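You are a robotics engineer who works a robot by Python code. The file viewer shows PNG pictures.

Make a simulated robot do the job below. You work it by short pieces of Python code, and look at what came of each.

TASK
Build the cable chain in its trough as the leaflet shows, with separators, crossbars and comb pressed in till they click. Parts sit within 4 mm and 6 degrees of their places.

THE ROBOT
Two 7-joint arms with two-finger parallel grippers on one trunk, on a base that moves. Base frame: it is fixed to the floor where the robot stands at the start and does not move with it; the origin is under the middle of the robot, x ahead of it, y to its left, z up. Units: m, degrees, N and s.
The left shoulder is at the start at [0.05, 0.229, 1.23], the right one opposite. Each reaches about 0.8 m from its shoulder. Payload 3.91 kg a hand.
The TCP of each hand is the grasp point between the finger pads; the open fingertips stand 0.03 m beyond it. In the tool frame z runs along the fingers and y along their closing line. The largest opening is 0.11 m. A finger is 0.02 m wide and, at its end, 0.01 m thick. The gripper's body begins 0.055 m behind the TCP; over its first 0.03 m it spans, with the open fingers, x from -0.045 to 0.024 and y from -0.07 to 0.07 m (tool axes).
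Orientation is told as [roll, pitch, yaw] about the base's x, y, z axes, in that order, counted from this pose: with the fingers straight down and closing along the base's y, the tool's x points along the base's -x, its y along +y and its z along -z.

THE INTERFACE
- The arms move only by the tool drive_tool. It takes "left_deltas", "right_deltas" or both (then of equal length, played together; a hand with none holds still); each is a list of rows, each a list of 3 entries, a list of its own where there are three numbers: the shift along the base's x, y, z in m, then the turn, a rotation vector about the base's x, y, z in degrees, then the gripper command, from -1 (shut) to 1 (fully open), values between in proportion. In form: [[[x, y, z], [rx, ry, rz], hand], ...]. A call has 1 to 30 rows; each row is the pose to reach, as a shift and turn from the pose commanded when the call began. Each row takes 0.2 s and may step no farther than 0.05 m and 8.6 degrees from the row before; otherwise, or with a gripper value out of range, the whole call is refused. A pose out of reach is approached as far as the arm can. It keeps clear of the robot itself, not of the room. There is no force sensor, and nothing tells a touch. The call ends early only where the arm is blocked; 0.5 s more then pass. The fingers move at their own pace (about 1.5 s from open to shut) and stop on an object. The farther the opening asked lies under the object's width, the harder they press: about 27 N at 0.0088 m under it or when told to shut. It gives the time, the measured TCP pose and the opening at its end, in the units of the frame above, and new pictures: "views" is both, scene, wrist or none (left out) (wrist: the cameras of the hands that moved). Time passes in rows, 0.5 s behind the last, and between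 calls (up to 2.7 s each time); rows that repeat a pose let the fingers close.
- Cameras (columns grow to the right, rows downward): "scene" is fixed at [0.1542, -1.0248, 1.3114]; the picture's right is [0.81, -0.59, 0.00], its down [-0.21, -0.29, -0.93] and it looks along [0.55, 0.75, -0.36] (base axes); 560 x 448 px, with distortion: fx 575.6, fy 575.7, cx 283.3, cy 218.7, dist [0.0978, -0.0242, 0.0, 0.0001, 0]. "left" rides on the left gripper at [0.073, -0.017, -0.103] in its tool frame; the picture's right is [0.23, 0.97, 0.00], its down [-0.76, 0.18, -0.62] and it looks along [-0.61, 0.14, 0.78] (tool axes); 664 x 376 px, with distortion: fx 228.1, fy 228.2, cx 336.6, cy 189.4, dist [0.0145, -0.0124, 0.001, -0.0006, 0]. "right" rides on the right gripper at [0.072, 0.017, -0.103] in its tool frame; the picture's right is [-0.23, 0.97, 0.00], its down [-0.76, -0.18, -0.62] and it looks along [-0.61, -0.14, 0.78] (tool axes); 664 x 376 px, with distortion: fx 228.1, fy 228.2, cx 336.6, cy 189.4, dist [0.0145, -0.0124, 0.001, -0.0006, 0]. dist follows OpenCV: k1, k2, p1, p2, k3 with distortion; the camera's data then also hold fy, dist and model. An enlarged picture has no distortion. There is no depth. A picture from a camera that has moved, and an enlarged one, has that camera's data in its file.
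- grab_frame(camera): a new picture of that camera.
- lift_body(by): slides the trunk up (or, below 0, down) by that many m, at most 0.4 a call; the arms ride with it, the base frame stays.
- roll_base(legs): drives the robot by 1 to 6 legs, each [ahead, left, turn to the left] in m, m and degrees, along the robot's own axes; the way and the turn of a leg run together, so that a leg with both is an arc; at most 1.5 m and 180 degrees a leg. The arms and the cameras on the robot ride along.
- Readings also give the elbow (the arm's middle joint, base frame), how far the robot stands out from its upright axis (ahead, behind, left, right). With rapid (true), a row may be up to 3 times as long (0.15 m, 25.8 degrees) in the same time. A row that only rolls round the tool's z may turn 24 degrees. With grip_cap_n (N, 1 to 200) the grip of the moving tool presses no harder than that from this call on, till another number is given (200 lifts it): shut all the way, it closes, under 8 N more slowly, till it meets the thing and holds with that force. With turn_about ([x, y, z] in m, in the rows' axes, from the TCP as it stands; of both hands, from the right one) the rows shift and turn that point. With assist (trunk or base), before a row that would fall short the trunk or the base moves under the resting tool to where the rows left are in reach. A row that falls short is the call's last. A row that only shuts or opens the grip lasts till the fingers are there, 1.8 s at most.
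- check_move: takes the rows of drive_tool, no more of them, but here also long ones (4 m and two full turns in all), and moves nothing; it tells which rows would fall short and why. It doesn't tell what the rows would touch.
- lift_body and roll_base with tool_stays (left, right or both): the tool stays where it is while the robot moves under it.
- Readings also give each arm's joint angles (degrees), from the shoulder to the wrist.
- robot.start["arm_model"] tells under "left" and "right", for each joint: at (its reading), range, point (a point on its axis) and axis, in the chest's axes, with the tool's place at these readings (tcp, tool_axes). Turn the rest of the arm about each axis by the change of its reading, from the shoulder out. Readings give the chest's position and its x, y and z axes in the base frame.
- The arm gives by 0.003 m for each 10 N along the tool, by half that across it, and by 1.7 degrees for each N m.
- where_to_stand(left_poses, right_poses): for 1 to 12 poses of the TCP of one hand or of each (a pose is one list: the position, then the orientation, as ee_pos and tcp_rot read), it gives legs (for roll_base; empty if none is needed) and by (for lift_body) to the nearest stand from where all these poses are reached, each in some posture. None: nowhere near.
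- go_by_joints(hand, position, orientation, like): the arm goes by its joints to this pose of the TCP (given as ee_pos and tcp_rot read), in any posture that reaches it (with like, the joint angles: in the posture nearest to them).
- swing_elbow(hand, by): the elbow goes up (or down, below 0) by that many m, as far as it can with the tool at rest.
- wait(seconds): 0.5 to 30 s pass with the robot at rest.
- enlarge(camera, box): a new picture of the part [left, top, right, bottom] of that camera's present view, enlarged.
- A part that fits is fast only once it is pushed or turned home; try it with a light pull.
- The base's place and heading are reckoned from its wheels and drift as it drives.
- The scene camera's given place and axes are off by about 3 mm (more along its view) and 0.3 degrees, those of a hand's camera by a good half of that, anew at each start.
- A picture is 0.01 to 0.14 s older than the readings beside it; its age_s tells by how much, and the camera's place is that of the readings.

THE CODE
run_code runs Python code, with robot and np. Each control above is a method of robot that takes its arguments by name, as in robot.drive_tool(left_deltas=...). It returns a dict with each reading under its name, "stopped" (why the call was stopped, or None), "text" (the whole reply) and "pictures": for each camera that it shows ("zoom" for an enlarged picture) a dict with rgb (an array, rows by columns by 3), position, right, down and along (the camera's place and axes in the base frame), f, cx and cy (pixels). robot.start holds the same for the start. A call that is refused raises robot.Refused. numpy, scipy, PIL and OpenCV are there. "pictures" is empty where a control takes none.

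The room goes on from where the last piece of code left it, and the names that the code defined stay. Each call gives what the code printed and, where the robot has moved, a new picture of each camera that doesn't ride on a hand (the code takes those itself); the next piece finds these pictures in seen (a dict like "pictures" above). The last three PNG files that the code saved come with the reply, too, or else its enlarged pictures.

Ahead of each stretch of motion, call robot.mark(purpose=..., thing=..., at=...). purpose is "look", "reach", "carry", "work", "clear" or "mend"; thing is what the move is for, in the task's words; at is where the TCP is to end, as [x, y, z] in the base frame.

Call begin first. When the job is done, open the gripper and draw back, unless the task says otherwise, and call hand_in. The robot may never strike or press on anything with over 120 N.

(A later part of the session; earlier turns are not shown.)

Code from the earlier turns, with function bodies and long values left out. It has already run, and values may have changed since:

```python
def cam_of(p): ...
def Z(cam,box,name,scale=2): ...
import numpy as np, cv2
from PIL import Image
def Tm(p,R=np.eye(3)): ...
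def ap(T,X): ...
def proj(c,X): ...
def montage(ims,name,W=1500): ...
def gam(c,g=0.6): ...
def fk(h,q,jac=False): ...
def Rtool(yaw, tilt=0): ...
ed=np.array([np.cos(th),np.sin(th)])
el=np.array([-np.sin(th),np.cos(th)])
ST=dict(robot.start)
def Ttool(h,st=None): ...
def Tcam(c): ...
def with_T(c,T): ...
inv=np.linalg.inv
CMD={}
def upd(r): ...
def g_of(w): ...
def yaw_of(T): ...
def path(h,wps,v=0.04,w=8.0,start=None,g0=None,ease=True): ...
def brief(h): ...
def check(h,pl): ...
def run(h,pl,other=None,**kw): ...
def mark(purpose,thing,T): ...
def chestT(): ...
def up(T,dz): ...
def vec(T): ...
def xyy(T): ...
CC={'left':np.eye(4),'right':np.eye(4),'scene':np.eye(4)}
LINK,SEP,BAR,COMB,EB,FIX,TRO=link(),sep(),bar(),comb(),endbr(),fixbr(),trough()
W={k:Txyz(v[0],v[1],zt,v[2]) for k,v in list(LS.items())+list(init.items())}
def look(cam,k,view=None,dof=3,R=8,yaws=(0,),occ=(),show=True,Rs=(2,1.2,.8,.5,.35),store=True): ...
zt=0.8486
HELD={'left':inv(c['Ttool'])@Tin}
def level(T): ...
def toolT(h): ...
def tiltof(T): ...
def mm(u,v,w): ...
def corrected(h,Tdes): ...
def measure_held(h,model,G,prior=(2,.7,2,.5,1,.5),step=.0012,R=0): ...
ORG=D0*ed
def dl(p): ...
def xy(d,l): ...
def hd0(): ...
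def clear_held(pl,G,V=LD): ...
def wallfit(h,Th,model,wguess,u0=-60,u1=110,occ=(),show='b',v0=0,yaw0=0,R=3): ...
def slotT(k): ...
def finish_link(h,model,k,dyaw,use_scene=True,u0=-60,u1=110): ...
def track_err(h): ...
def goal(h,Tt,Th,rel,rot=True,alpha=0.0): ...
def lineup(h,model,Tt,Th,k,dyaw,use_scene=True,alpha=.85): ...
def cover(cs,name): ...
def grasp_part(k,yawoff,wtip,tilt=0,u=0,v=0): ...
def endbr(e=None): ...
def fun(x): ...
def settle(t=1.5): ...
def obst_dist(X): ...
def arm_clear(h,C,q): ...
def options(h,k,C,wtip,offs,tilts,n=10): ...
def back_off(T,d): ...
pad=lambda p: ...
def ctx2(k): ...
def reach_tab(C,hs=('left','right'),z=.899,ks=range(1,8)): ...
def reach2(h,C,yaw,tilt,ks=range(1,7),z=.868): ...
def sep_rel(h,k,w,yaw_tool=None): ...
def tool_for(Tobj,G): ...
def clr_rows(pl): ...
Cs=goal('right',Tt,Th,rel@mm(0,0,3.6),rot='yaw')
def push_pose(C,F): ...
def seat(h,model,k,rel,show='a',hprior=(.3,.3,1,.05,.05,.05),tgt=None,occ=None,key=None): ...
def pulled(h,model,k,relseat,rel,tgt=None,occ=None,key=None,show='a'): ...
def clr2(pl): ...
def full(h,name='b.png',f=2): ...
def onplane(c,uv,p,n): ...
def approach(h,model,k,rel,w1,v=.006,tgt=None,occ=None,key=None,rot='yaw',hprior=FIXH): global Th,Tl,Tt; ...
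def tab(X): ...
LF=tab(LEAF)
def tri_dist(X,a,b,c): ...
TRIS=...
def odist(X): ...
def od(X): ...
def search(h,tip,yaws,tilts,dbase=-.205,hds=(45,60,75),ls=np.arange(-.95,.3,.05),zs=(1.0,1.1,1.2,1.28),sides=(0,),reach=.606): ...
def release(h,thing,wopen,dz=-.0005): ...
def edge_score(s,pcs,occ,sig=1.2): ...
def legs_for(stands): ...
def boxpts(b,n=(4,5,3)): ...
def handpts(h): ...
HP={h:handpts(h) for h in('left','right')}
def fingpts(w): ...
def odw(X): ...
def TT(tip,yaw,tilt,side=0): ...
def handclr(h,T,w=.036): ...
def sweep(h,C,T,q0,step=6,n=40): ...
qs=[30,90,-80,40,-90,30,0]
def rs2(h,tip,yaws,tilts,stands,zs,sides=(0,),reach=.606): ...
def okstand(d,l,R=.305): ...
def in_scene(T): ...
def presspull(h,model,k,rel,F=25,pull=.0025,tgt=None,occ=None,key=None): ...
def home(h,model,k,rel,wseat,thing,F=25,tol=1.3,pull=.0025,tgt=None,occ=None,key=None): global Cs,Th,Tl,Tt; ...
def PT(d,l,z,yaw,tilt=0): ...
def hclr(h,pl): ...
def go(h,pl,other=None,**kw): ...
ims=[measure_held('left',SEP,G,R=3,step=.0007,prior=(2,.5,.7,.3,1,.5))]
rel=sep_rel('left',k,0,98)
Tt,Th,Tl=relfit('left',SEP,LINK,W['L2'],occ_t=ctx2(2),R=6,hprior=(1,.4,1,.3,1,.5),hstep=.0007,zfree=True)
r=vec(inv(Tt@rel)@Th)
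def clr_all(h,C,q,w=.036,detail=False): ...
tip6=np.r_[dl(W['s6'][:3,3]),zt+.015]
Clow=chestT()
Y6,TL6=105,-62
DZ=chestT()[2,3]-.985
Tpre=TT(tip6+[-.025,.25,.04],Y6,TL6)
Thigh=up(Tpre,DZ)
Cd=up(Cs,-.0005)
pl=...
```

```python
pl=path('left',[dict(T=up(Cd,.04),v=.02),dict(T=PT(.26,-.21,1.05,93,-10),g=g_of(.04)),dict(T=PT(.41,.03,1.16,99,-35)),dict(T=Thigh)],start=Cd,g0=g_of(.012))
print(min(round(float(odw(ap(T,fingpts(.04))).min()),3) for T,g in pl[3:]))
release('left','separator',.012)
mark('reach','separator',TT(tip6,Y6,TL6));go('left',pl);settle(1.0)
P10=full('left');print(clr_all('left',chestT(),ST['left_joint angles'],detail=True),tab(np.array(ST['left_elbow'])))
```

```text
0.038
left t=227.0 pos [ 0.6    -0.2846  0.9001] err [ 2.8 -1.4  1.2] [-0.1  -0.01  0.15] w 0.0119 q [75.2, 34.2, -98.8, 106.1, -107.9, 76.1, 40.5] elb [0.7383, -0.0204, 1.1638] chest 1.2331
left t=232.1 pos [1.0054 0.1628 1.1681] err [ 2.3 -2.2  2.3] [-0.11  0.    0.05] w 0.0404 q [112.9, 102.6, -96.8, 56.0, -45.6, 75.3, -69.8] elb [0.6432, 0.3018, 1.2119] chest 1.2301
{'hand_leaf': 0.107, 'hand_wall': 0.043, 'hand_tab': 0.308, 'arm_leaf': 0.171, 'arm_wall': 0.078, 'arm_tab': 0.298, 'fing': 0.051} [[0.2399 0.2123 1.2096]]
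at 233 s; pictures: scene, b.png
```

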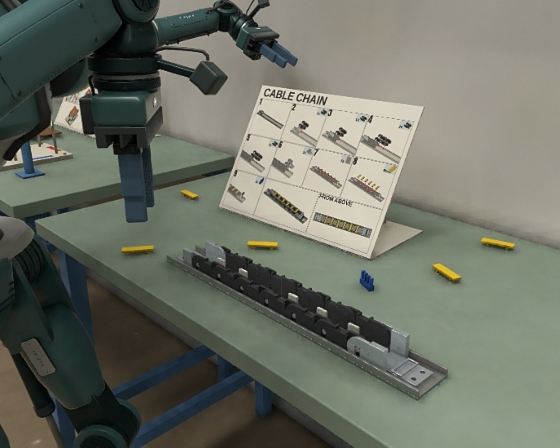

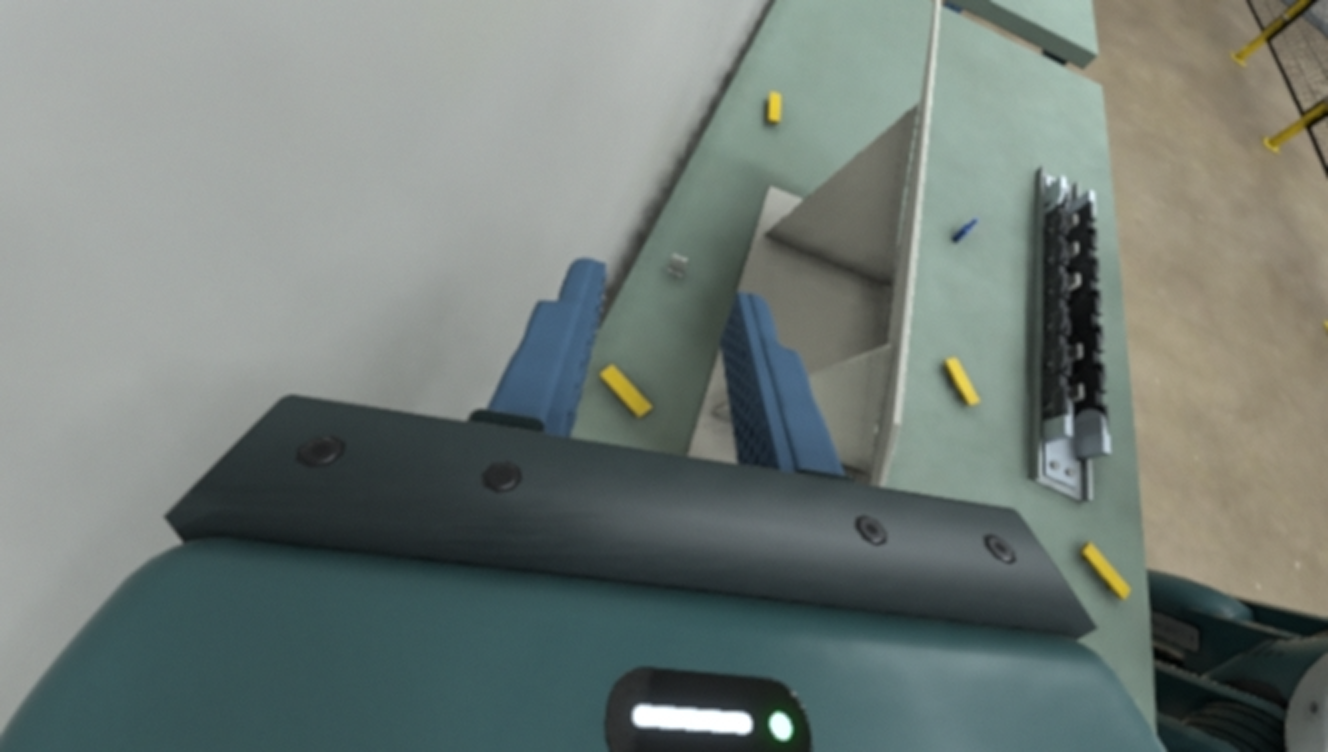

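```python
def untab(X): X=np.atleast_2d(X);return np.c_[ORG+np.outer(X[:,0],ed)+np.outer(X[:,1],el),X[:,2]]
def leaf_overlay(c,name,f=2):
    im=np.ascontiguousarray(cv2.resize(c['img'].astype('uint8'),None,fx=f,fy=f,interpolation=cv2.INTER_CUBIC))
    segs=[(t[i],t[(i+1)%3]) for t in TRIS[2:] for i in range(3)]+[(LF[i],LF[(i+1)%4]) for i in range(4)]+[(np.array([.655,.19,zt]),np.array([.655,-.9,zt]))]
    for a,b in segs:
        X=untab(a+np.outer(np.linspace(0,1,50),b-a));X=X[(X-c['position'])@c['along']>.03]
        if len(X)==0:continue
        for u in (proj(c,X)+.5)*f:
            if np.abs(u).max()<5000: cv2.circle(im,(int(u[0]),int(u[1])),1,(255,0,0),-1)
    Image.fromarray(im).save(name)
leaf_overlay(P10,'b.png')
ims=[];look('left','s6',R=12,yaws=(-8,-4,0,4,8));look('left','b6',R=12,yaws=(-4,0,4));montage(ims,'a')
for k in('s6','b6'):print(k,dl(W[k][:3,3]),xyy(W[k])[3]-hd0())
```

```text
Traceback (most recent call last):
  File "code162", line 11, in <module>
    leaf_overlay(P10,'b.png')
    ~~~~~~~~~~~~^^^^^^^^^^^^^
  File "code162", line 3, in leaf_overlay
    im=np.ascontiguousarray(cv2.resize(c['img'].astype('uint8'),None,fx=f,fy=f,interpolation=cv2.INTER_CUBIC))
                                       ~^^^^^^^
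KeyError: 'img'
at 233 s; pictures: none, as the robot has not moved
```

```python
def full(h,name='b.png',f=2):
    p=robot.grab_frame(camera=h)['pictures'][h];c=cam_of(p);c['img']=p['rgb'].astype('uint8')
    if name: Image.fromarray(cv2.resize(c['img'],None,fx=f,fy=f,interpolation=cv2.INTER_CUBIC)).save(name)
    return c
P10=full('left',None)
leaf_overlay(P10,'b.png')
ims=[];look('left','s6',R=12,yaws=(-8,-4,0,4,8));look('left','b6',R=12,yaws=(-4,0,4));montage(ims,'a')
for k in('s6','b6'):print(k,dl(W[k][:3,3]),xyy(W[k])[3]-hd0())
```

```text
s6 [ 1.0713 -0.1009  0.8486  6.4764] moved [-0.1  2.9  0. ] [ 0.   0.  -0.2] [(236, 287, 0.107)]
b6 [   1.0416    0.0594    0.8486 -106.6043] moved [ 3.  -1.2  0. ] [ 0.    0.   -0.03] [(220, 227, 0.103)]
s6 [ 0.6087 -0.2418] -1.1831542671195292
b6 [ 0.6007 -0.0789] -114.26384799390043
at 233 s; pictures: b.png, a.png
```

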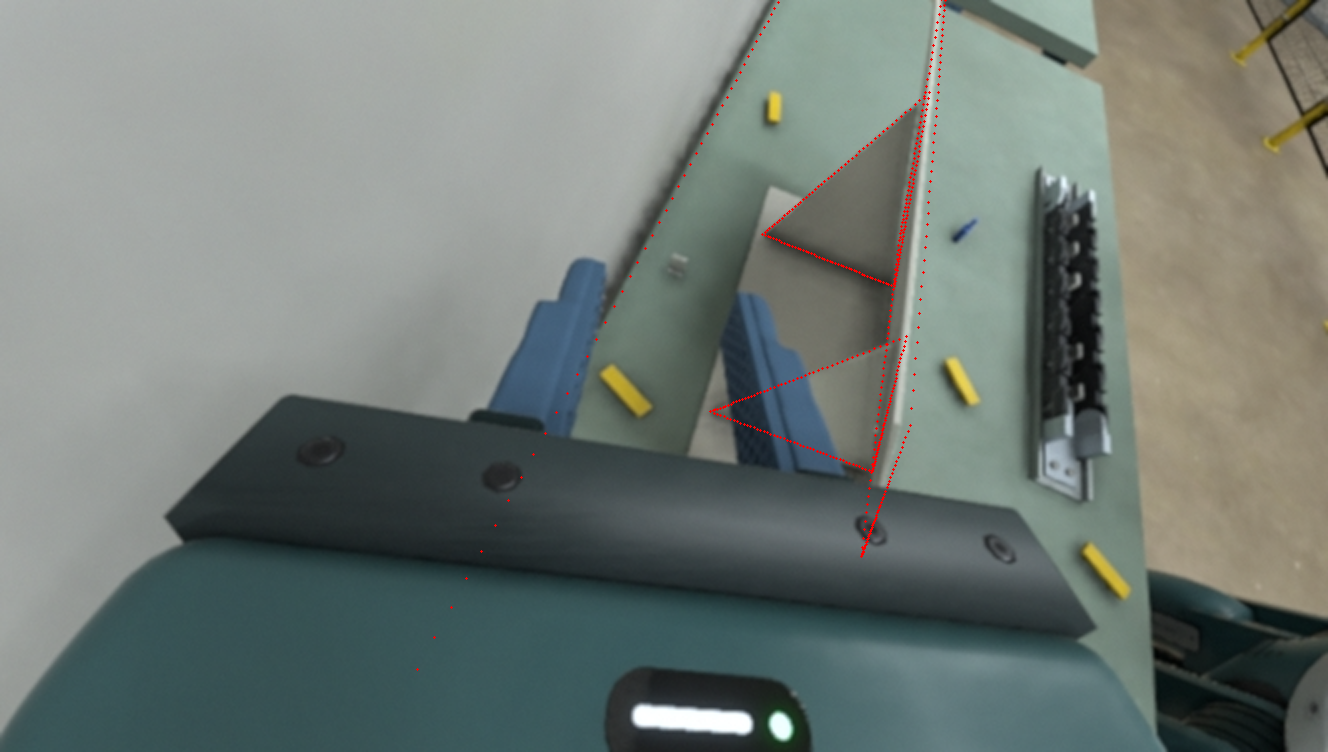

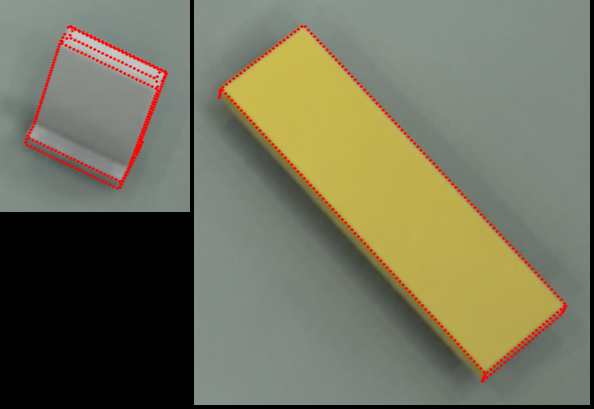

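```python
def lift(by,**kw):
    z0=ST['chest position'][2];r=upd(robot.lift_body(by=by,**kw));print(r['stopped'],'chest',ST['chest position'])
    dz=ST['chest position'][2]-z0
    for h in CMD:
        print(h,'cmd+dz',(CMD[h][:3,3]+[0,0,by]).round(4),'read',Ttool(h)[:3,3])
    return r
mark('reach','separator',TT(tip6,Y6,TL6))
r=lift(-.245);print(r['text'])
for h in CMD: CMD[h]=up(CMD[h],-.245)
settle(1.0);brief('left')
P11=full('left',None);leaf_overlay(P11,'b.png')
print(clr_all('left',chestT(),ST['left_joint angles'],detail=True),tab(np.array(ST['left_elbow'])))
```

```text
None chest [0.2456, -0.0581, 0.9904]
left cmd+dz [1.0031 0.165  0.9208] read [1.0053 0.1629 0.9224]
right cmd+dz [ 0.364  -0.4645  0.8779] read [ 0.3628 -0.4656  0.8781]
time: 236.9
left_ee_pos: [1.0053, 0.1629, 0.9224]
left_tcp_rot: [0.0, 62.0, 112.8]
left_gripper_width: 0.0404
left_joint angles: [118.6, 102.9, -100.8, 56.2, -47.8, 75.7, -69.3]
left_elbow: [0.6427, 0.2968, 0.9591]
right_ee_pos: [0.3628, -0.4656, 0.8781]
right_tcp_rot: [0.2, 0.3, 147.4]
right_gripper_width: 0.036
right_joint angles: [77.2, 46.8, -59.2, 119.7, -87.3, 113.0, 56.2]
right_elbow: [0.1048, -0.5551, 0.9495]
trunk travel left (down, up): [-0.207, 0.296]
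robot x, y, heading: [0.2443, -0.057, -47.6]
stands out: [0.481, 0.295, 0.821, 0.512]
chest position: [0.2456, -0.0581, 0.9904]
chest axes: [[0.6757, -0.7372, -0.0001], [0.7372, 0.6757, 0.0], [0.0001, 0.0, 1.0]]
left t=237.9 pos [1.0051 0.1632 0.9231] err [ 2.  -1.8  2.3] [-0.    0.    0.14] w 0.0404 q [118.6, 102.9, -100.9, 56.2, -47.7, 75.6, -69.4] elb [0.6427, 0.2968, 0.9591] chest 0.9903
{'hand_leaf': 0.124, 'hand_wall': 0.04, 'hand_tab': 0.063, 'arm_leaf': 0.163, 'arm_wall': 0.075, 'arm_tab': 0.052, 'fing': 0.048} [[0.237  0.2095 0.9591]]
at 238 s; pictures: scene, b.png
```

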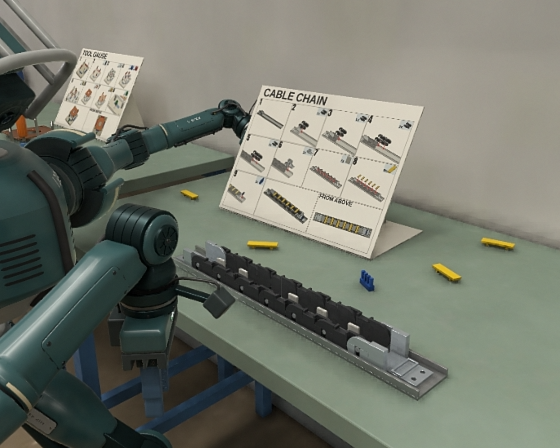

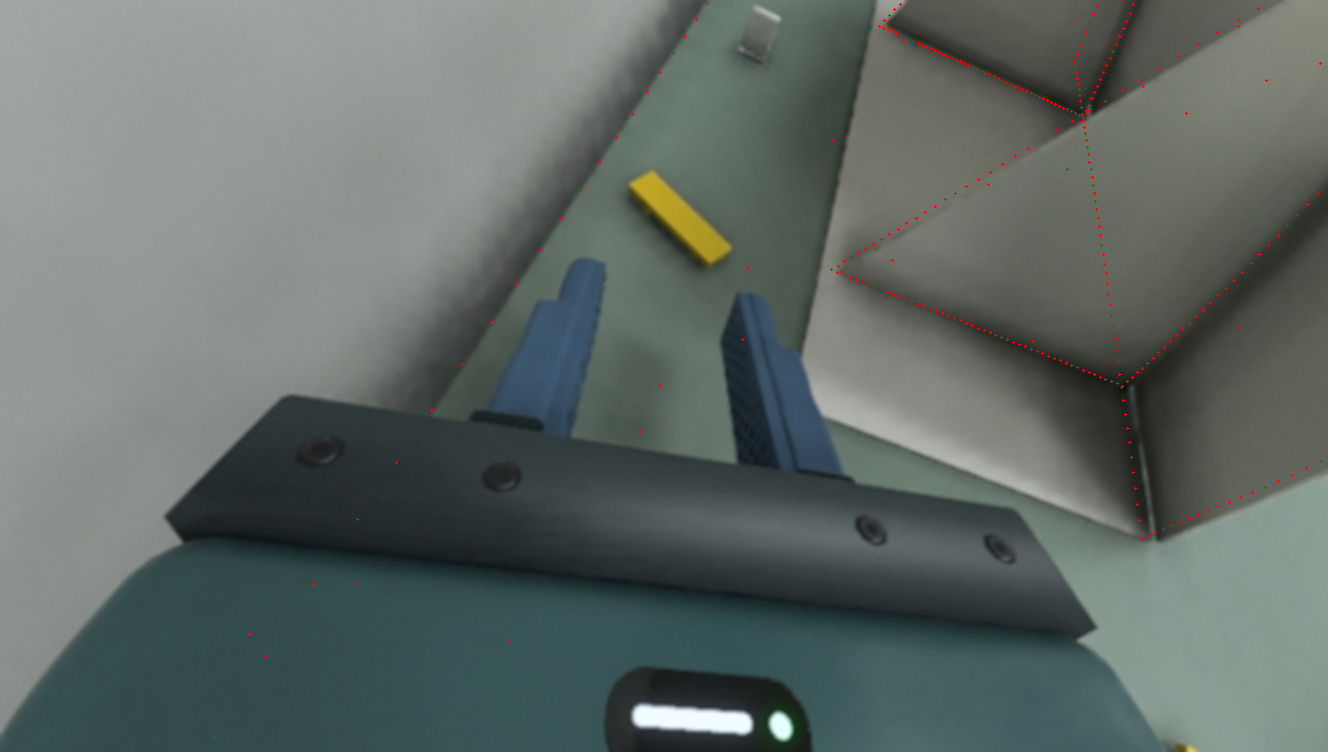

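```python
ims=[];look('left','s6',R=8,yaws=(-4,0,4));look('left','b6',R=8,yaws=(-2,0,2));montage(ims,'a')
tip6=np.r_[dl(W['s6'][:3,3]),zt+.0145];print(tip6)
T1=TT(tip6+[-.008,.055,.02],Y6,TL6)
pl=path('left',[dict(T=TT(tip6+[-.012,.13,.032],Y6,TL6),v=.03),dict(T=T1,v=.02)])
print([tuple(float(x) for x in handclr('left',T)) for T,g in pl])
go('left',pl);settle(1.0)
print(clr_all('left',chestT(),ST['left_joint angles'],detail=True),tab(np.array(ST['left_elbow'])))
ims=[];look('left','s6',R=8,yaws=(-4,0,4));montage(ims,'a');P12=full('left',None);leaf_overlay(P12,'b.png')
```

```text
s6 [ 1.0697 -0.1001  0.8486  5.2432] moved [-1.6  0.8  0. ] [ 0.    0.   -1.23] [(246, 282, 0.086)]
b6 [   1.0401    0.06      0.8486 -106.6489] moved [-1.5  0.6  0. ] [ 0.    0.   -0.04] [(316, 322, 0.035)]
[ 0.6073 -0.2408  0.8631]
[(0.117, 0.041, 0.059), (0.106, 0.037, 0.056), (0.081, 0.034, 0.053), (0.06, 0.032, 0.05), (0.045, 0.03, 0.048), (0.032, 0.029, 0.045), (0.021, 0.028, 0.042), (0.018, 0.027, 0.039), (0.018, 0.027, 0.037)]
left t=240.2 pos [ 1.0468 -0.0252  0.8981] err [ 2.6 -3.   0.9] [-0.   -0.    0.14] w 0.0404 q [108.2, 86.1, -110.4, 63.8, -35.4, 48.4, -64.1] elb [0.7053, 0.2398, 0.9974] chest 0.9903
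{'hand_leaf': 0.021, 'hand_wall': 0.024, 'hand_tab': 0.04, 'arm_leaf': 0.037, 'arm_wall': 0.059, 'arm_tab': 0.075, 'fing': 0.032} [[0.2915 0.1447 0.9974]]
s6 [ 1.07   -0.1023  0.8486  6.6093] moved [ 0.3 -2.2  0. ] [0.   0.   1.37] [(252, 276, 0.081)]
at 241 s; pictures: scene, a.png, b.png
```

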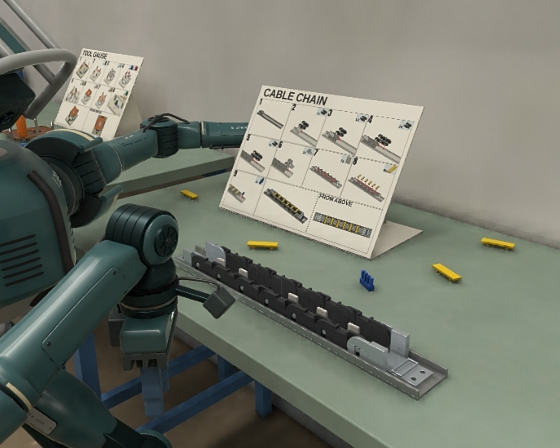

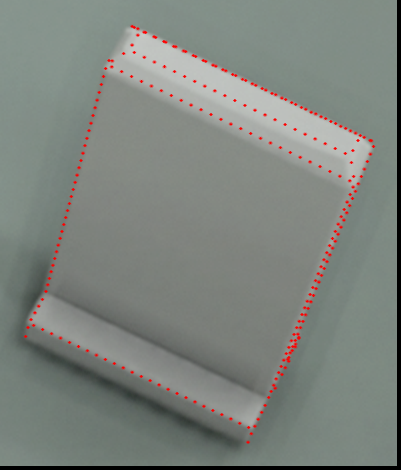

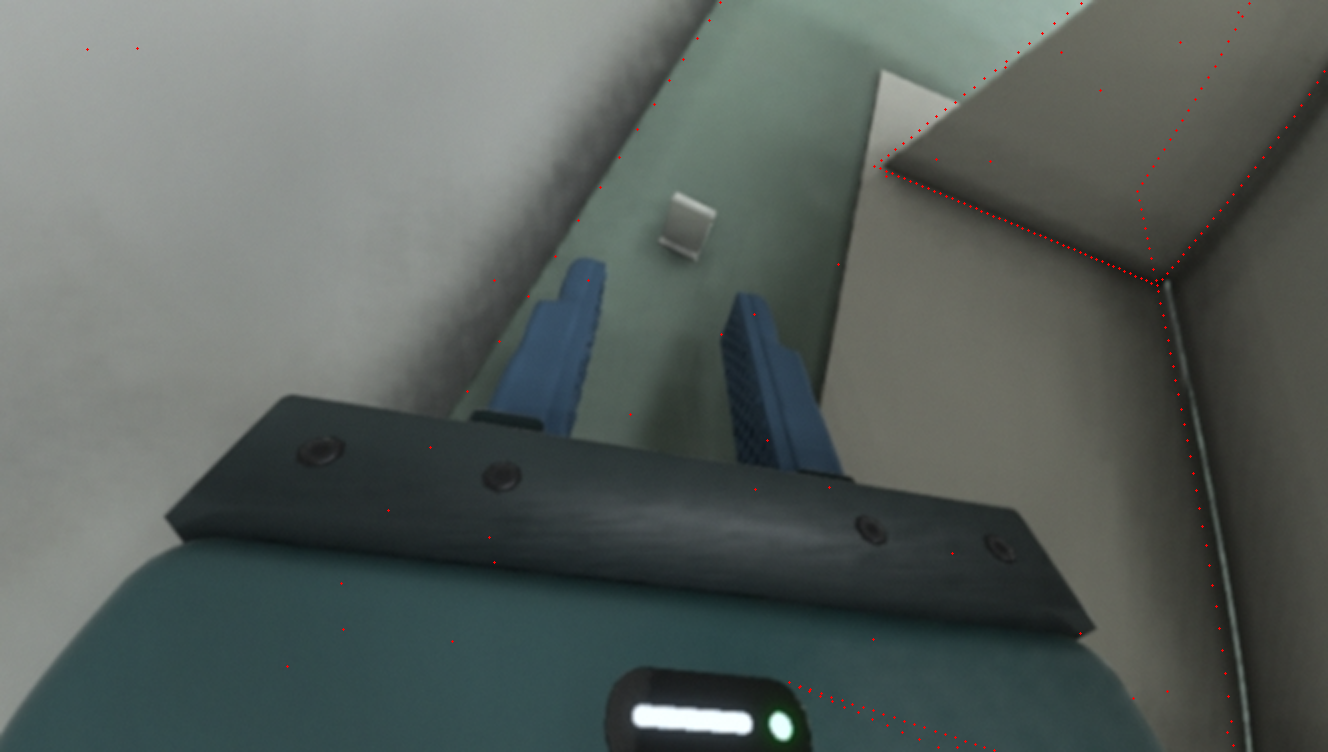

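```python
c=Z('scene',[130,85,280,190],None,2);c=with_T(c,Tcam(c)@CC['scene']);im=np.ascontiguousarray(gam(c))
p_,R_,Ps=fk('left',ST['left_joint angles']);Ps=ap(chestT(),Ps)
for t in np.linspace(0,1,11):
    X=Ps[3]+(Ps[5]-Ps[3])*t;u=proj(c,X)[0];s=c['f']/((X-c['position'])@c['along'])
    for k in range(-5,6): cv2.circle(im,(int(u[0]),int(u[1]+k*.01*s)),3 if k==0 else 2,(255,0,0) if k%5==0 else (255,255,0),-1)
X=untab(LF[0]+np.outer(np.linspace(0,1,40),LF[3]-LF[0]))
for u in proj(c,X): cv2.circle(im,(int(u[0]),int(u[1])),2,(0,0,255),-1)
Image.fromarray(im).save('a.png')
tip6=np.r_[dl(W['s6'][:3,3]),zt+.0145];dirh=-np.array([np.cos(np.radians(Y6)),np.sin(np.radians(Y6)),0])
T6=TT(tip6+dirh*.006,Y6,TL6);print(tip6,handclr('left',T6))
F=sweep('left',chestT(),T6,ST['left_joint angles'],4,25)
for f in F[::3]:
    if f[8]<.05: continue
    p_,R_,Ps=fk('left',f[:7]);Ps=tab(ap(chestT(),Ps));t=np.linspace(0,1,41);D=odist(Ps[3]+np.outer(t,Ps[5]-Ps[3]))[0];print(f[7:10].round(3),'axis to leaflet %.3f at t=%.2f'%(D.min(),t[D.argmin()]))
```

```text
[ 0.6073 -0.243   0.8631] (np.float64(0.039), np.float64(0.018), np.float64(0.017))
[0.304 0.097 0.941] axis to leaflet 0.052 at t=0.48
[0.305 0.099 0.951] axis to leaflet 0.051 at t=0.48
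[0.305 0.101 0.96 ] axis to leaflet 0.051 at t=0.48
[0.306 0.101 0.967] axis to leaflet 0.050 at t=0.48
[0.306 0.102 0.975] axis to leaflet 0.049 at t=0.50
[0.306 0.102 0.982] axis to leaflet 0.048 at t=0.50
[0.307 0.101 0.988] axis to leaflet 0.047 at t=0.50
[0.307 0.101 0.995] axis to leaflet 0.046 at t=0.50
[0.307 0.1   1.002] axis to leaflet 0.044 at t=0.50
[0.307 0.098 1.01 ] axis to leaflet 0.043 at t=0.50
[0.307 0.096 1.018] axis to leaflet 0.040 at t=0.50
[0.307 0.092 1.026] axis to leaflet 0.038 at t=0.50
at 241 s; pictures: a.png
```

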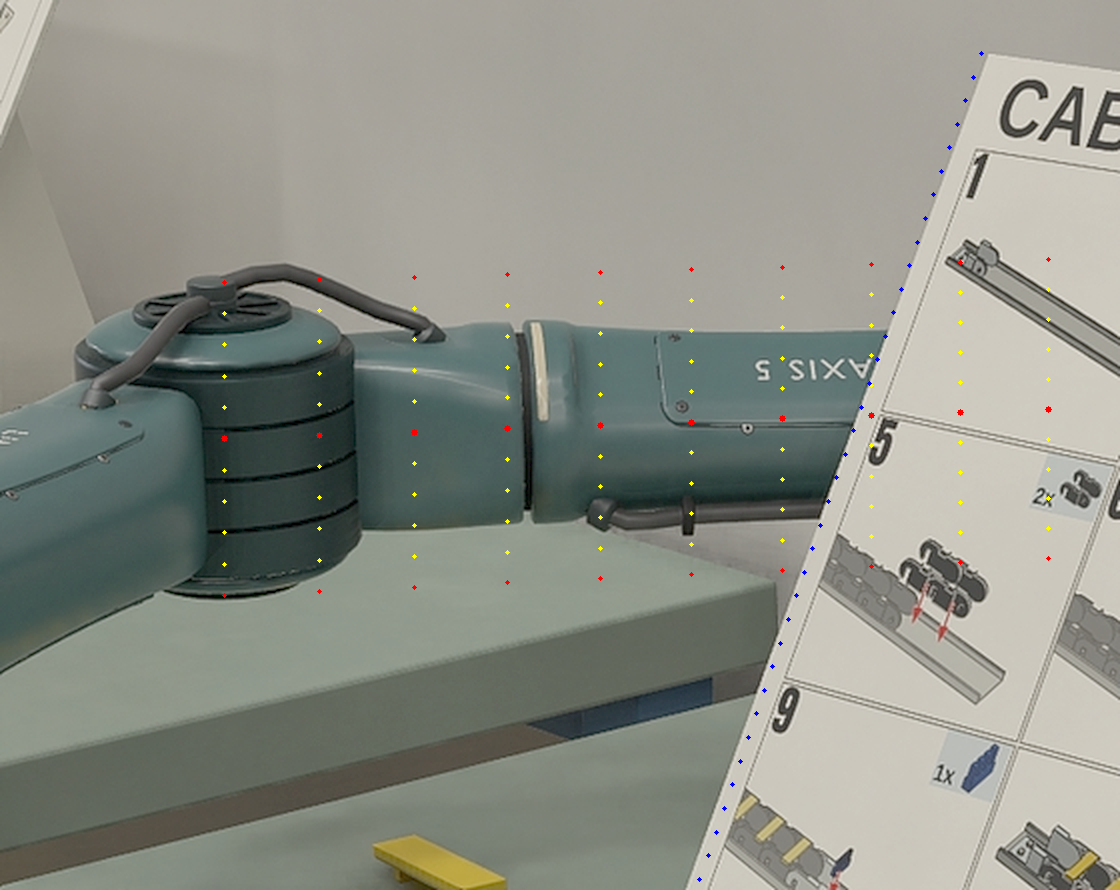

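```python
Cc=corrected('left',T6);print((Cc[:3,3]-T6[:3,3])*1000,yaw_of(Cc),yaw_of(T6))
mid=Cc.copy();mid[:3,3]+=-T6[:3,2]*.02+np.r_[ed*.001,0]
pl=path('left',[dict(T=mid,v=.014),dict(T=Cc,g=g_of(.034),v=.01)])
print([tuple(float(x) for x in handclr('left',T)) for T,g in pl])
go('left',pl)
print(clr_all('left',chestT(),ST['left_joint angles'],detail=True),tab(np.array(ST['left_elbow'])))
ims=[];look('left','s6',R=4,yaws=(-2,0,2));montage(ims,'a');P12=full('left')
print('sep in tool',vec(inv(toolT('left'))@W['s6']@mm(0,0,14.5))[:3])
```

```text
[-0.849   2.6302 -2.0666] -247.45131867144153 -247.34044599862233
[(0.017, 0.026, 0.035), (0.016, 0.025, 0.032), (0.019, 0.023, 0.029), (0.025, 0.022, 0.025), (0.032, 0.02, 0.021), (0.038, 0.019, 0.017), (0.038, 0.018, 0.015)]
left t=242.8 pos [ 1.0637 -0.0824  0.8761] err [ 2.4 -1.6  1. ] [ 0.11  0.25 -0.  ] w 0.034 q [100.6, 76.7, -109.9, 58.1, -27.5, 42.9, -67.6] elb [0.7294, 0.1977, 0.998] chest 0.9903
{'hand_leaf': 0.042, 'hand_wall': 0.015, 'hand_tab': 0.017, 'arm_leaf': -0.001, 'arm_wall': 0.049, 'arm_tab': 0.053, 'fing': 0.023} [[0.3097 0.0997 0.998 ]]
s6 [ 1.0697 -0.0992  0.8486  5.0907] moved [-0.3  3.1  0. ] [ 0.    0.   -1.52] [(233, 234, 0.114)]
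sep in tool [-1.1683 -0.3402 22.7996]
at 243 s; pictures: scene, a.png, b.png
```

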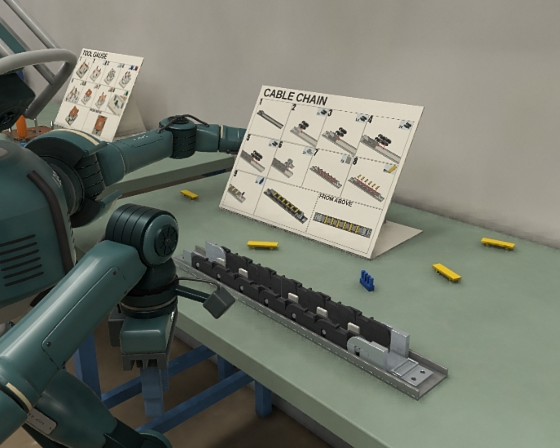

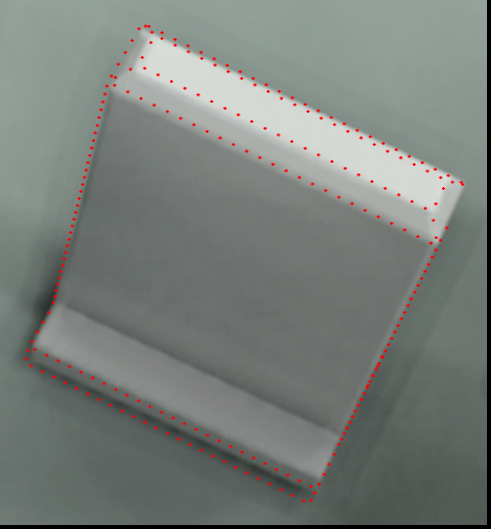

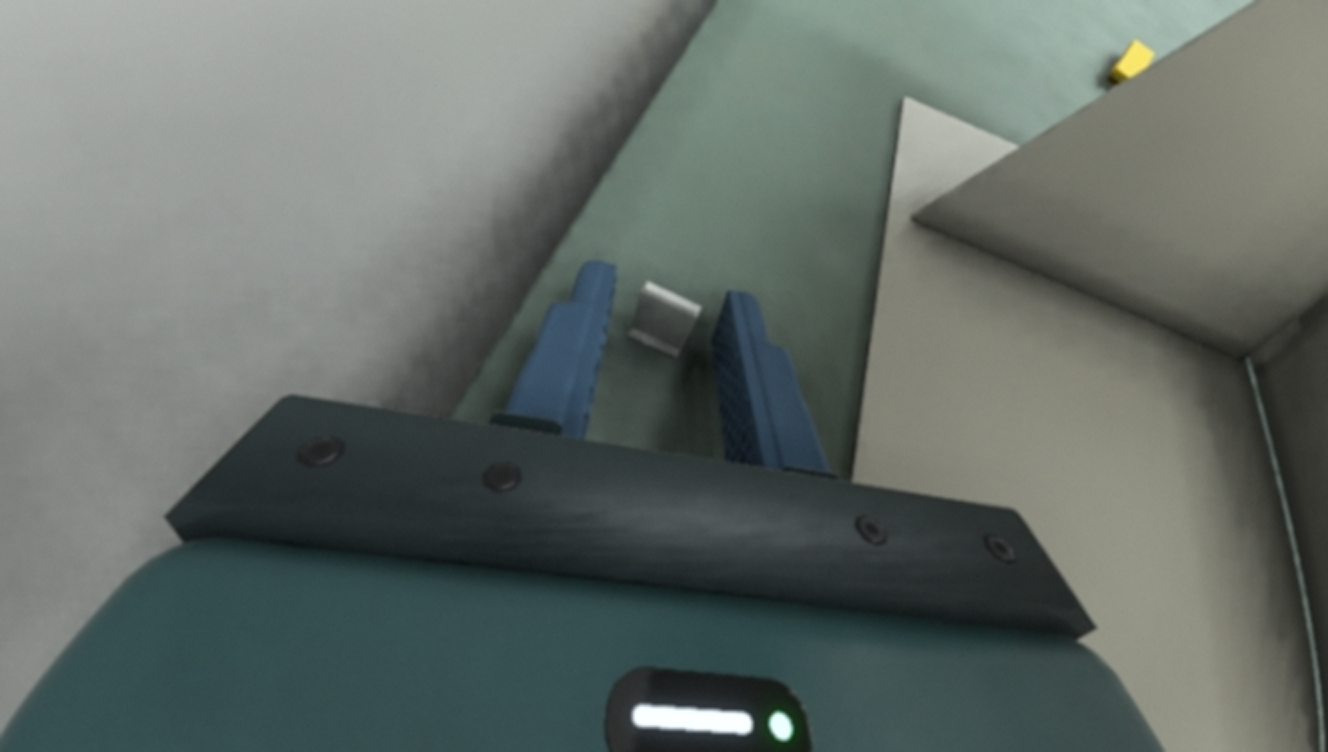

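```python
G=inv(toolT('left'))@level(W['s6'])
run('left',[(Cc,-1)],grip_cap_n=14)
ims=[measure_held('left',SEP,G,R=3,step=.0007,prior=(3,3,2,3,3,10))];montage(ims,'a');P12=full('left')
print(tiltof(toolT('left')@HELD['left']),xyy(toolT('left')@HELD['left']))
```

```text
left t=244.2 pos [ 1.0636 -0.0824  0.8762] err [ 2.3 -1.6  1.1] [ 0.11  0.25 -0.1 ] w 0.0176 q [100.6, 76.7, -109.9, 58.1, -27.5, 42.8, -67.6] elb [0.7294, 0.1977, 0.998] chest 0.9903
held [-0.18  1.18  1.71  0.32 -0.28  1.45] [(147, 152, 0.048)]
[ 0.3  -0.29] [ 1.0693 -0.0981  0.8504  6.5391]
at 244 s; pictures: scene, a.png, b.png
```

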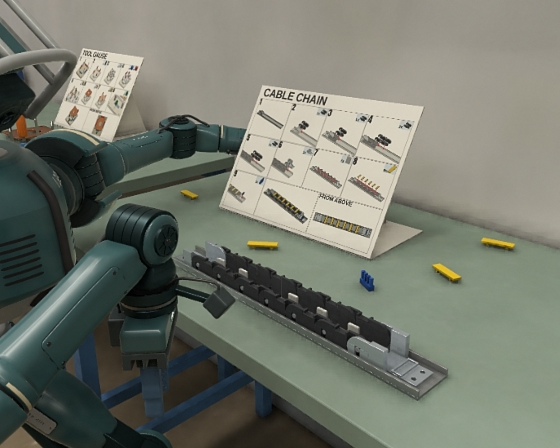

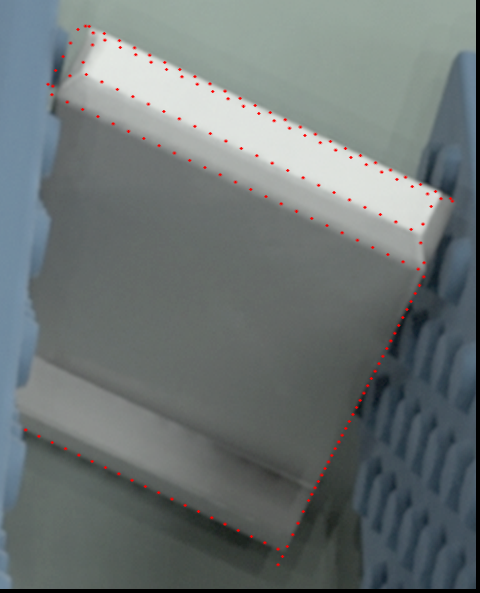

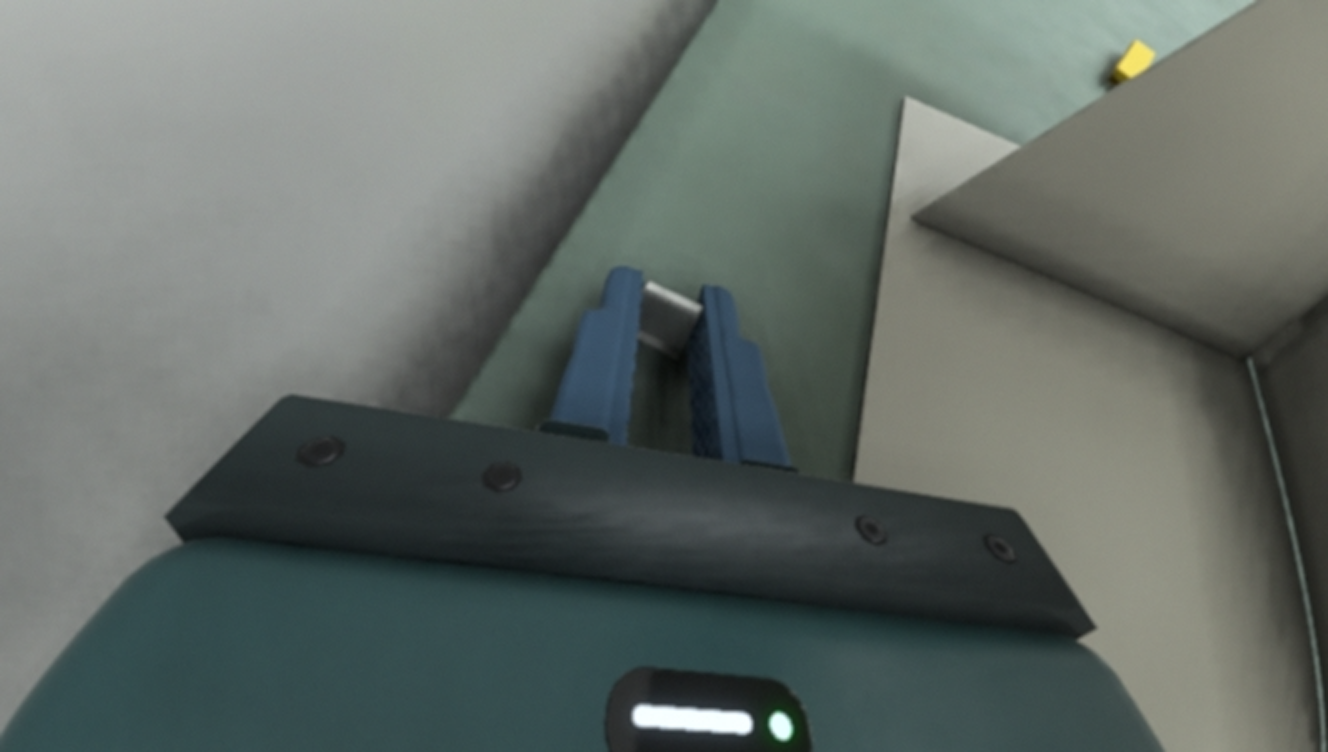

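```python
C0=CMD['left'];t0=tab(C0[:3,3]+C0[:3,2]*.03)[0];print(t0,yaw_of(C0)-hd0())
Tdown=TT([.535,.10,t0[2]-.0003],113,TL6)
pl=path('left',[dict(T=TT(t0+[-.005,.022,.013],Y6,TL6),v=.014),dict(T=TT(t0+[-.008,.06,.025],Y6,TL6),v=.02),dict(T=TT(t0+[-.012,.13,.032],Y6,TL6),v=.03),dict(T=TT([.555,.05,t0[2]+.028],110,TL6),v=.035),dict(T=up(Tdown,.008),v=.025),dict(T=Tdown,v=.004)])
print([tuple(float(x) for x in handclr('left',T)) for T,g in pl]);print(check('left',pl))
Cl=chestT()
for y in(188,8): reach2('left',Cl,y,0,range(1,5));reach2('left',Cl,y,0,range(1,5),z=.91)
Tv=TT([.535,.10,zt+.0135],97,0);F=sweep('left',Cl,Tv,ST['left_joint angles'],8,20);print(handclr('left',Tv),F[::3,[5,6,7,8,9,10]].round(2))
```

```text
[ 0.6083 -0.2461  0.861 ] -255.1108726728192
[(0.036, 0.02, 0.019), (0.026, 0.022, 0.026), (0.017, 0.024, 0.032), (0.018, 0.025, 0.038), (0.021, 0.027, 0.042), (0.032, 0.028, 0.046), (0.05, 0.03, 0.047), (0.073, 0.036, 0.047), (0.102, 0.045, 0.046), (0.112, 0.056, 0.045), (0.123, 0.067, 0.044), (0.137, 0.078, 0.043), (0.154, 0.091, 0.036), (0.169, 0.101, 0.026), (0.172, 0.102, 0.02), (0.173, 0.102, 0.016), (0.173, 0.102, 0.015)]
every row is in reach
left 188 0 1:4 j2[22,43] j6[56,110] j7[108,137] | 2:6 j2[15,34] j6[57,100] j7[105,131] | 3:6 j2[12,24] j6[65,112] j7[107,126] | 4:5 j2[12,15] j6[88,111] j7[115,118]
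left 188 0 1:2 j2[33,40] j6[72,109] j7[116,136] | 2:7 j2[30,33] j6[85,111] j7[123,132] | 3:4 j2[16,24] j6[74,106] j7[109,125] | 4:5 j2[8,14] j6[80,111] j7[106,117]
left 8 0 1:8 j2[22,43] j6[55,111] j7[-71,-42] | 2:5 j2[13,34] j6[56,111] j7[-76,-47] | 3:6 j2[22,25] j6[91,111] j7[-56,-53] | 4:5 j2[12,15] j6[88,110] j7[-64,-61]
left 8 0 1:7 j2[39,42] j6[86,112] j7[-52,-42] | 2:6 j2[25,33] j6[72,107] j7[-66,-48] | 3:5 j2[10,22] j6[68,112] j7[-77,-54] | 4:4 j2[11,13] j6[85,111] j7[-70,-62]
(np.float64(0.09), np.float64(0.07), np.float64(0.099)) [[ 85.24 -64.79   0.24   0.18   1.1    0.09]
 [ 93.71 -61.78   0.25   0.19   1.06   0.09]
 [100.28 -60.92   0.25   0.19   1.03   0.09]
 [104.17 -60.99   0.26   0.19   1.01   0.09]
 [106.64 -61.26   0.26   0.19   1.     0.09]
 [108.53 -61.6    0.26   0.19   0.99   0.08]
 [110.25 -62.     0.26   0.18   0.98   0.07]
 [112.   -62.54   0.27   0.18   0.98   0.06]]
at 244 s; pictures: scene
```

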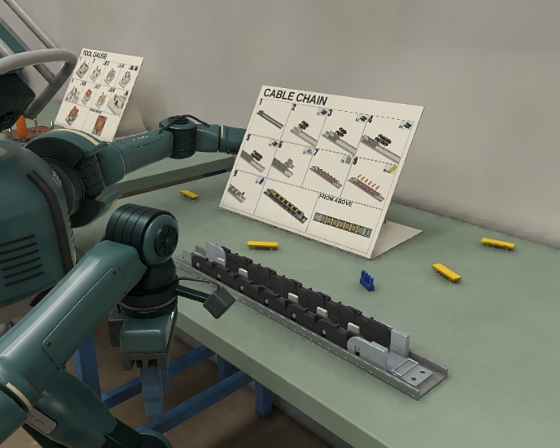

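```python
pl=path('left',[dict(T=TT(t0+[-.005,.022,.013],Y6,TL6),v=.014),dict(T=TT(t0+[-.008,.06,.025],Y6,TL6),v=.02),dict(T=TT(t0+[-.012,.13,.032],Y6,TL6),v=.03),dict(T=TT([.555,.05,t0[2]+.028],110,TL6),v=.035),dict(T=up(Tdown,.006),v=.025)])
mark('carry','separator',Tdown);go('left',pl);settle(.8)
G=HELD['left'].copy();ims=[measure_held('left',SEP,G,R=2,step=.0007,prior=(1,1,1,3,3,5))];montage(ims,'a')
Th=toolT('left')@HELD['left'];print(tiltof(Th),xyy(Th),clr_all('left',chestT(),ST['left_joint angles'],detail=True))
```

```text
left t=247.6 pos [0.9436 0.2497 0.8833] err [ 4.5 -1.1  2.5] [ 0.28  0.11 -0.27] w 0.0175 q [115.5, 120.8, -95.1, 67.8, -52.0, 74.9, -68.8] elb [0.567, 0.3378, 0.9253] chest 0.9878
held [ 0.06  0.15  0.32 -0.19 -0.24  0.15] [(172, 179, 0.049)]
[ 0.31 -0.6 ] [ 0.9513  0.2341  0.8592 14.5969] {'hand_leaf': 0.171, 'hand_wall': 0.099, 'hand_tab': 0.024, 'arm_leaf': 0.225, 'arm_wall': 0.142, 'arm_tab': 0.015, 'fing': 0.097}
at 248 s; pictures: scene, a.png
```

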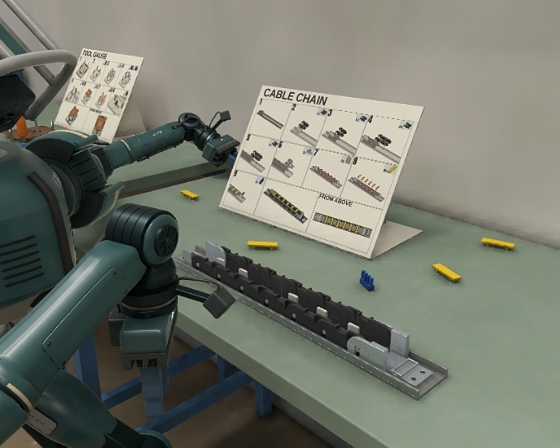

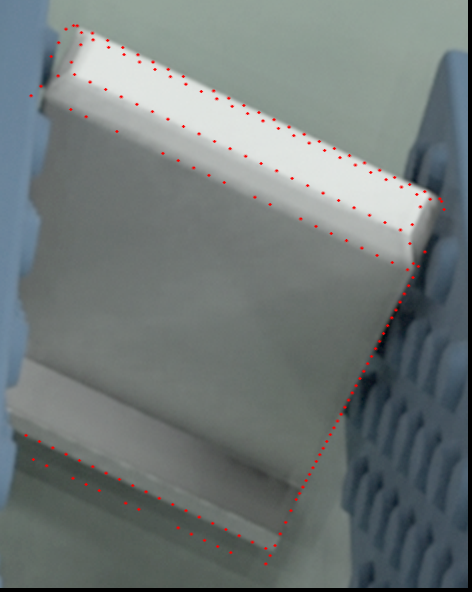

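```python
Cd=up(CMD['left'],-.0092)
mark('carry','separator',Cd)
run('left',path('left',[dict(T=Cd,v=.004)])+[(Cd,-1),(Cd,g_of(.04))],grip_cap_n=200)
W['s6']=level(toolT('left')@HELD['left']);W['s6'][2,3]=zt+.0015
ims=[];T,c=look('left','s6',R=4,yaws=(-4,0,4),dof=4);montage(ims,'a')
W['s6'][2,3]=zt
Ts6=grasp_part('s6',90,.0135,0);print(yaw_of(Ts6)-hd0(),tab(Ts6[:3,3]))
def TTw(p,yaw,tilt): R=Rtool(yaw,tilt);return Tm(np.array(p)-R[:,2]*.03,R)
ps=W['s6'][:3,3];y0=yaw_of(Cd);y1=yaw_of(Ts6)
pl=path('left',[dict(T=TTw(ps+[0,0,.022],y0+(y1-y0)*.3,-45)),dict(T=TTw(ps+[0,0,.024],y0+(y1-y0)*.8,-15)),dict(T=TTw(ps+[0,0,.0135],y1,0),g=g_of(.034))])
print(len(pl),check('left',pl),hclr('left',pl))
```

```text
left t=249.9 pos [0.9408 0.2482 0.8759] err [ 1.7 -2.6  4.3] [-0.09 -0.05 -0.26] w 0.0399 q [116.2, 121.5, -96.8, 68.1, -51.3, 73.9, -69.9] elb [0.5625, 0.3408, 0.9199] chest 0.9878
s6 [ 0.9468  0.2319  0.8531 13.2526] moved [-1.1 -2.4  3. ] [ 0.    0.   -1.35] [(74, 232, 0.056)]
-264.40690880367583 [[0.5298 0.1047 0.8921]]
9 every row is in reach 0.076
at 250 s; pictures: scene, a.png
```

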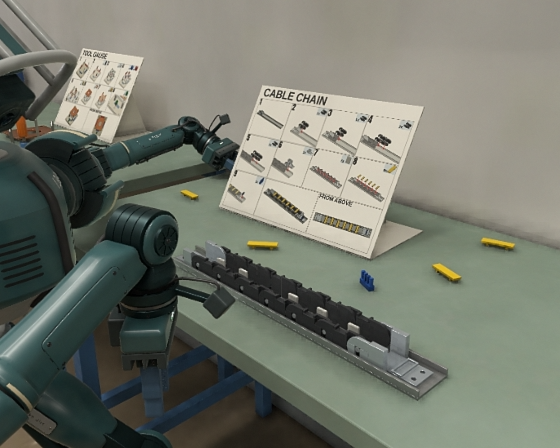

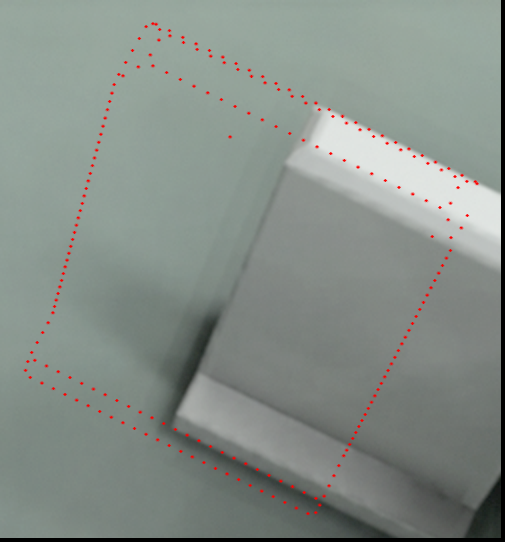

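```python
settle(.5);brief('left')
P13=full('left')
ims=[];T,c=look('left','s6',R=15,yaws=(-12,-8,-4,0,4,8,12),dof=3);T,c=look('left','s6',R=0,dof=6,store=False);print(tiltof(T));montage(ims,'a')
print('sep in tool',vec(inv(toolT('left'))@W['s6']@mm(0,0,14.5))[:3])
```

```text
left t=250.4 pos [0.9407 0.2482 0.8759] err [ 1.6 -2.6  4.3] [-0.11 -0.01 -0.35] w 0.0399 q [116.2, 121.5, -96.8, 68.1, -51.3, 74.0, -69.9] elb [0.5625, 0.3408, 0.9199] chest 0.9878
s6 [ 0.9393  0.2266  0.8486 13.7674] moved [-7.5 -5.4  0. ] [0.   0.   0.51] [(199, 210, 0.102)]
s6 [ 0.9395  0.2266  0.8486 14.1289] moved [ 0.2  0.  -0. ] [-0.34 -0.72  0.36] [(223, 225, 0.054)]
[-0.34 -0.71]
sep in tool [-0.5292 10.6909 23.7021]
at 250 s; pictures: scene, b.png, a.png
```

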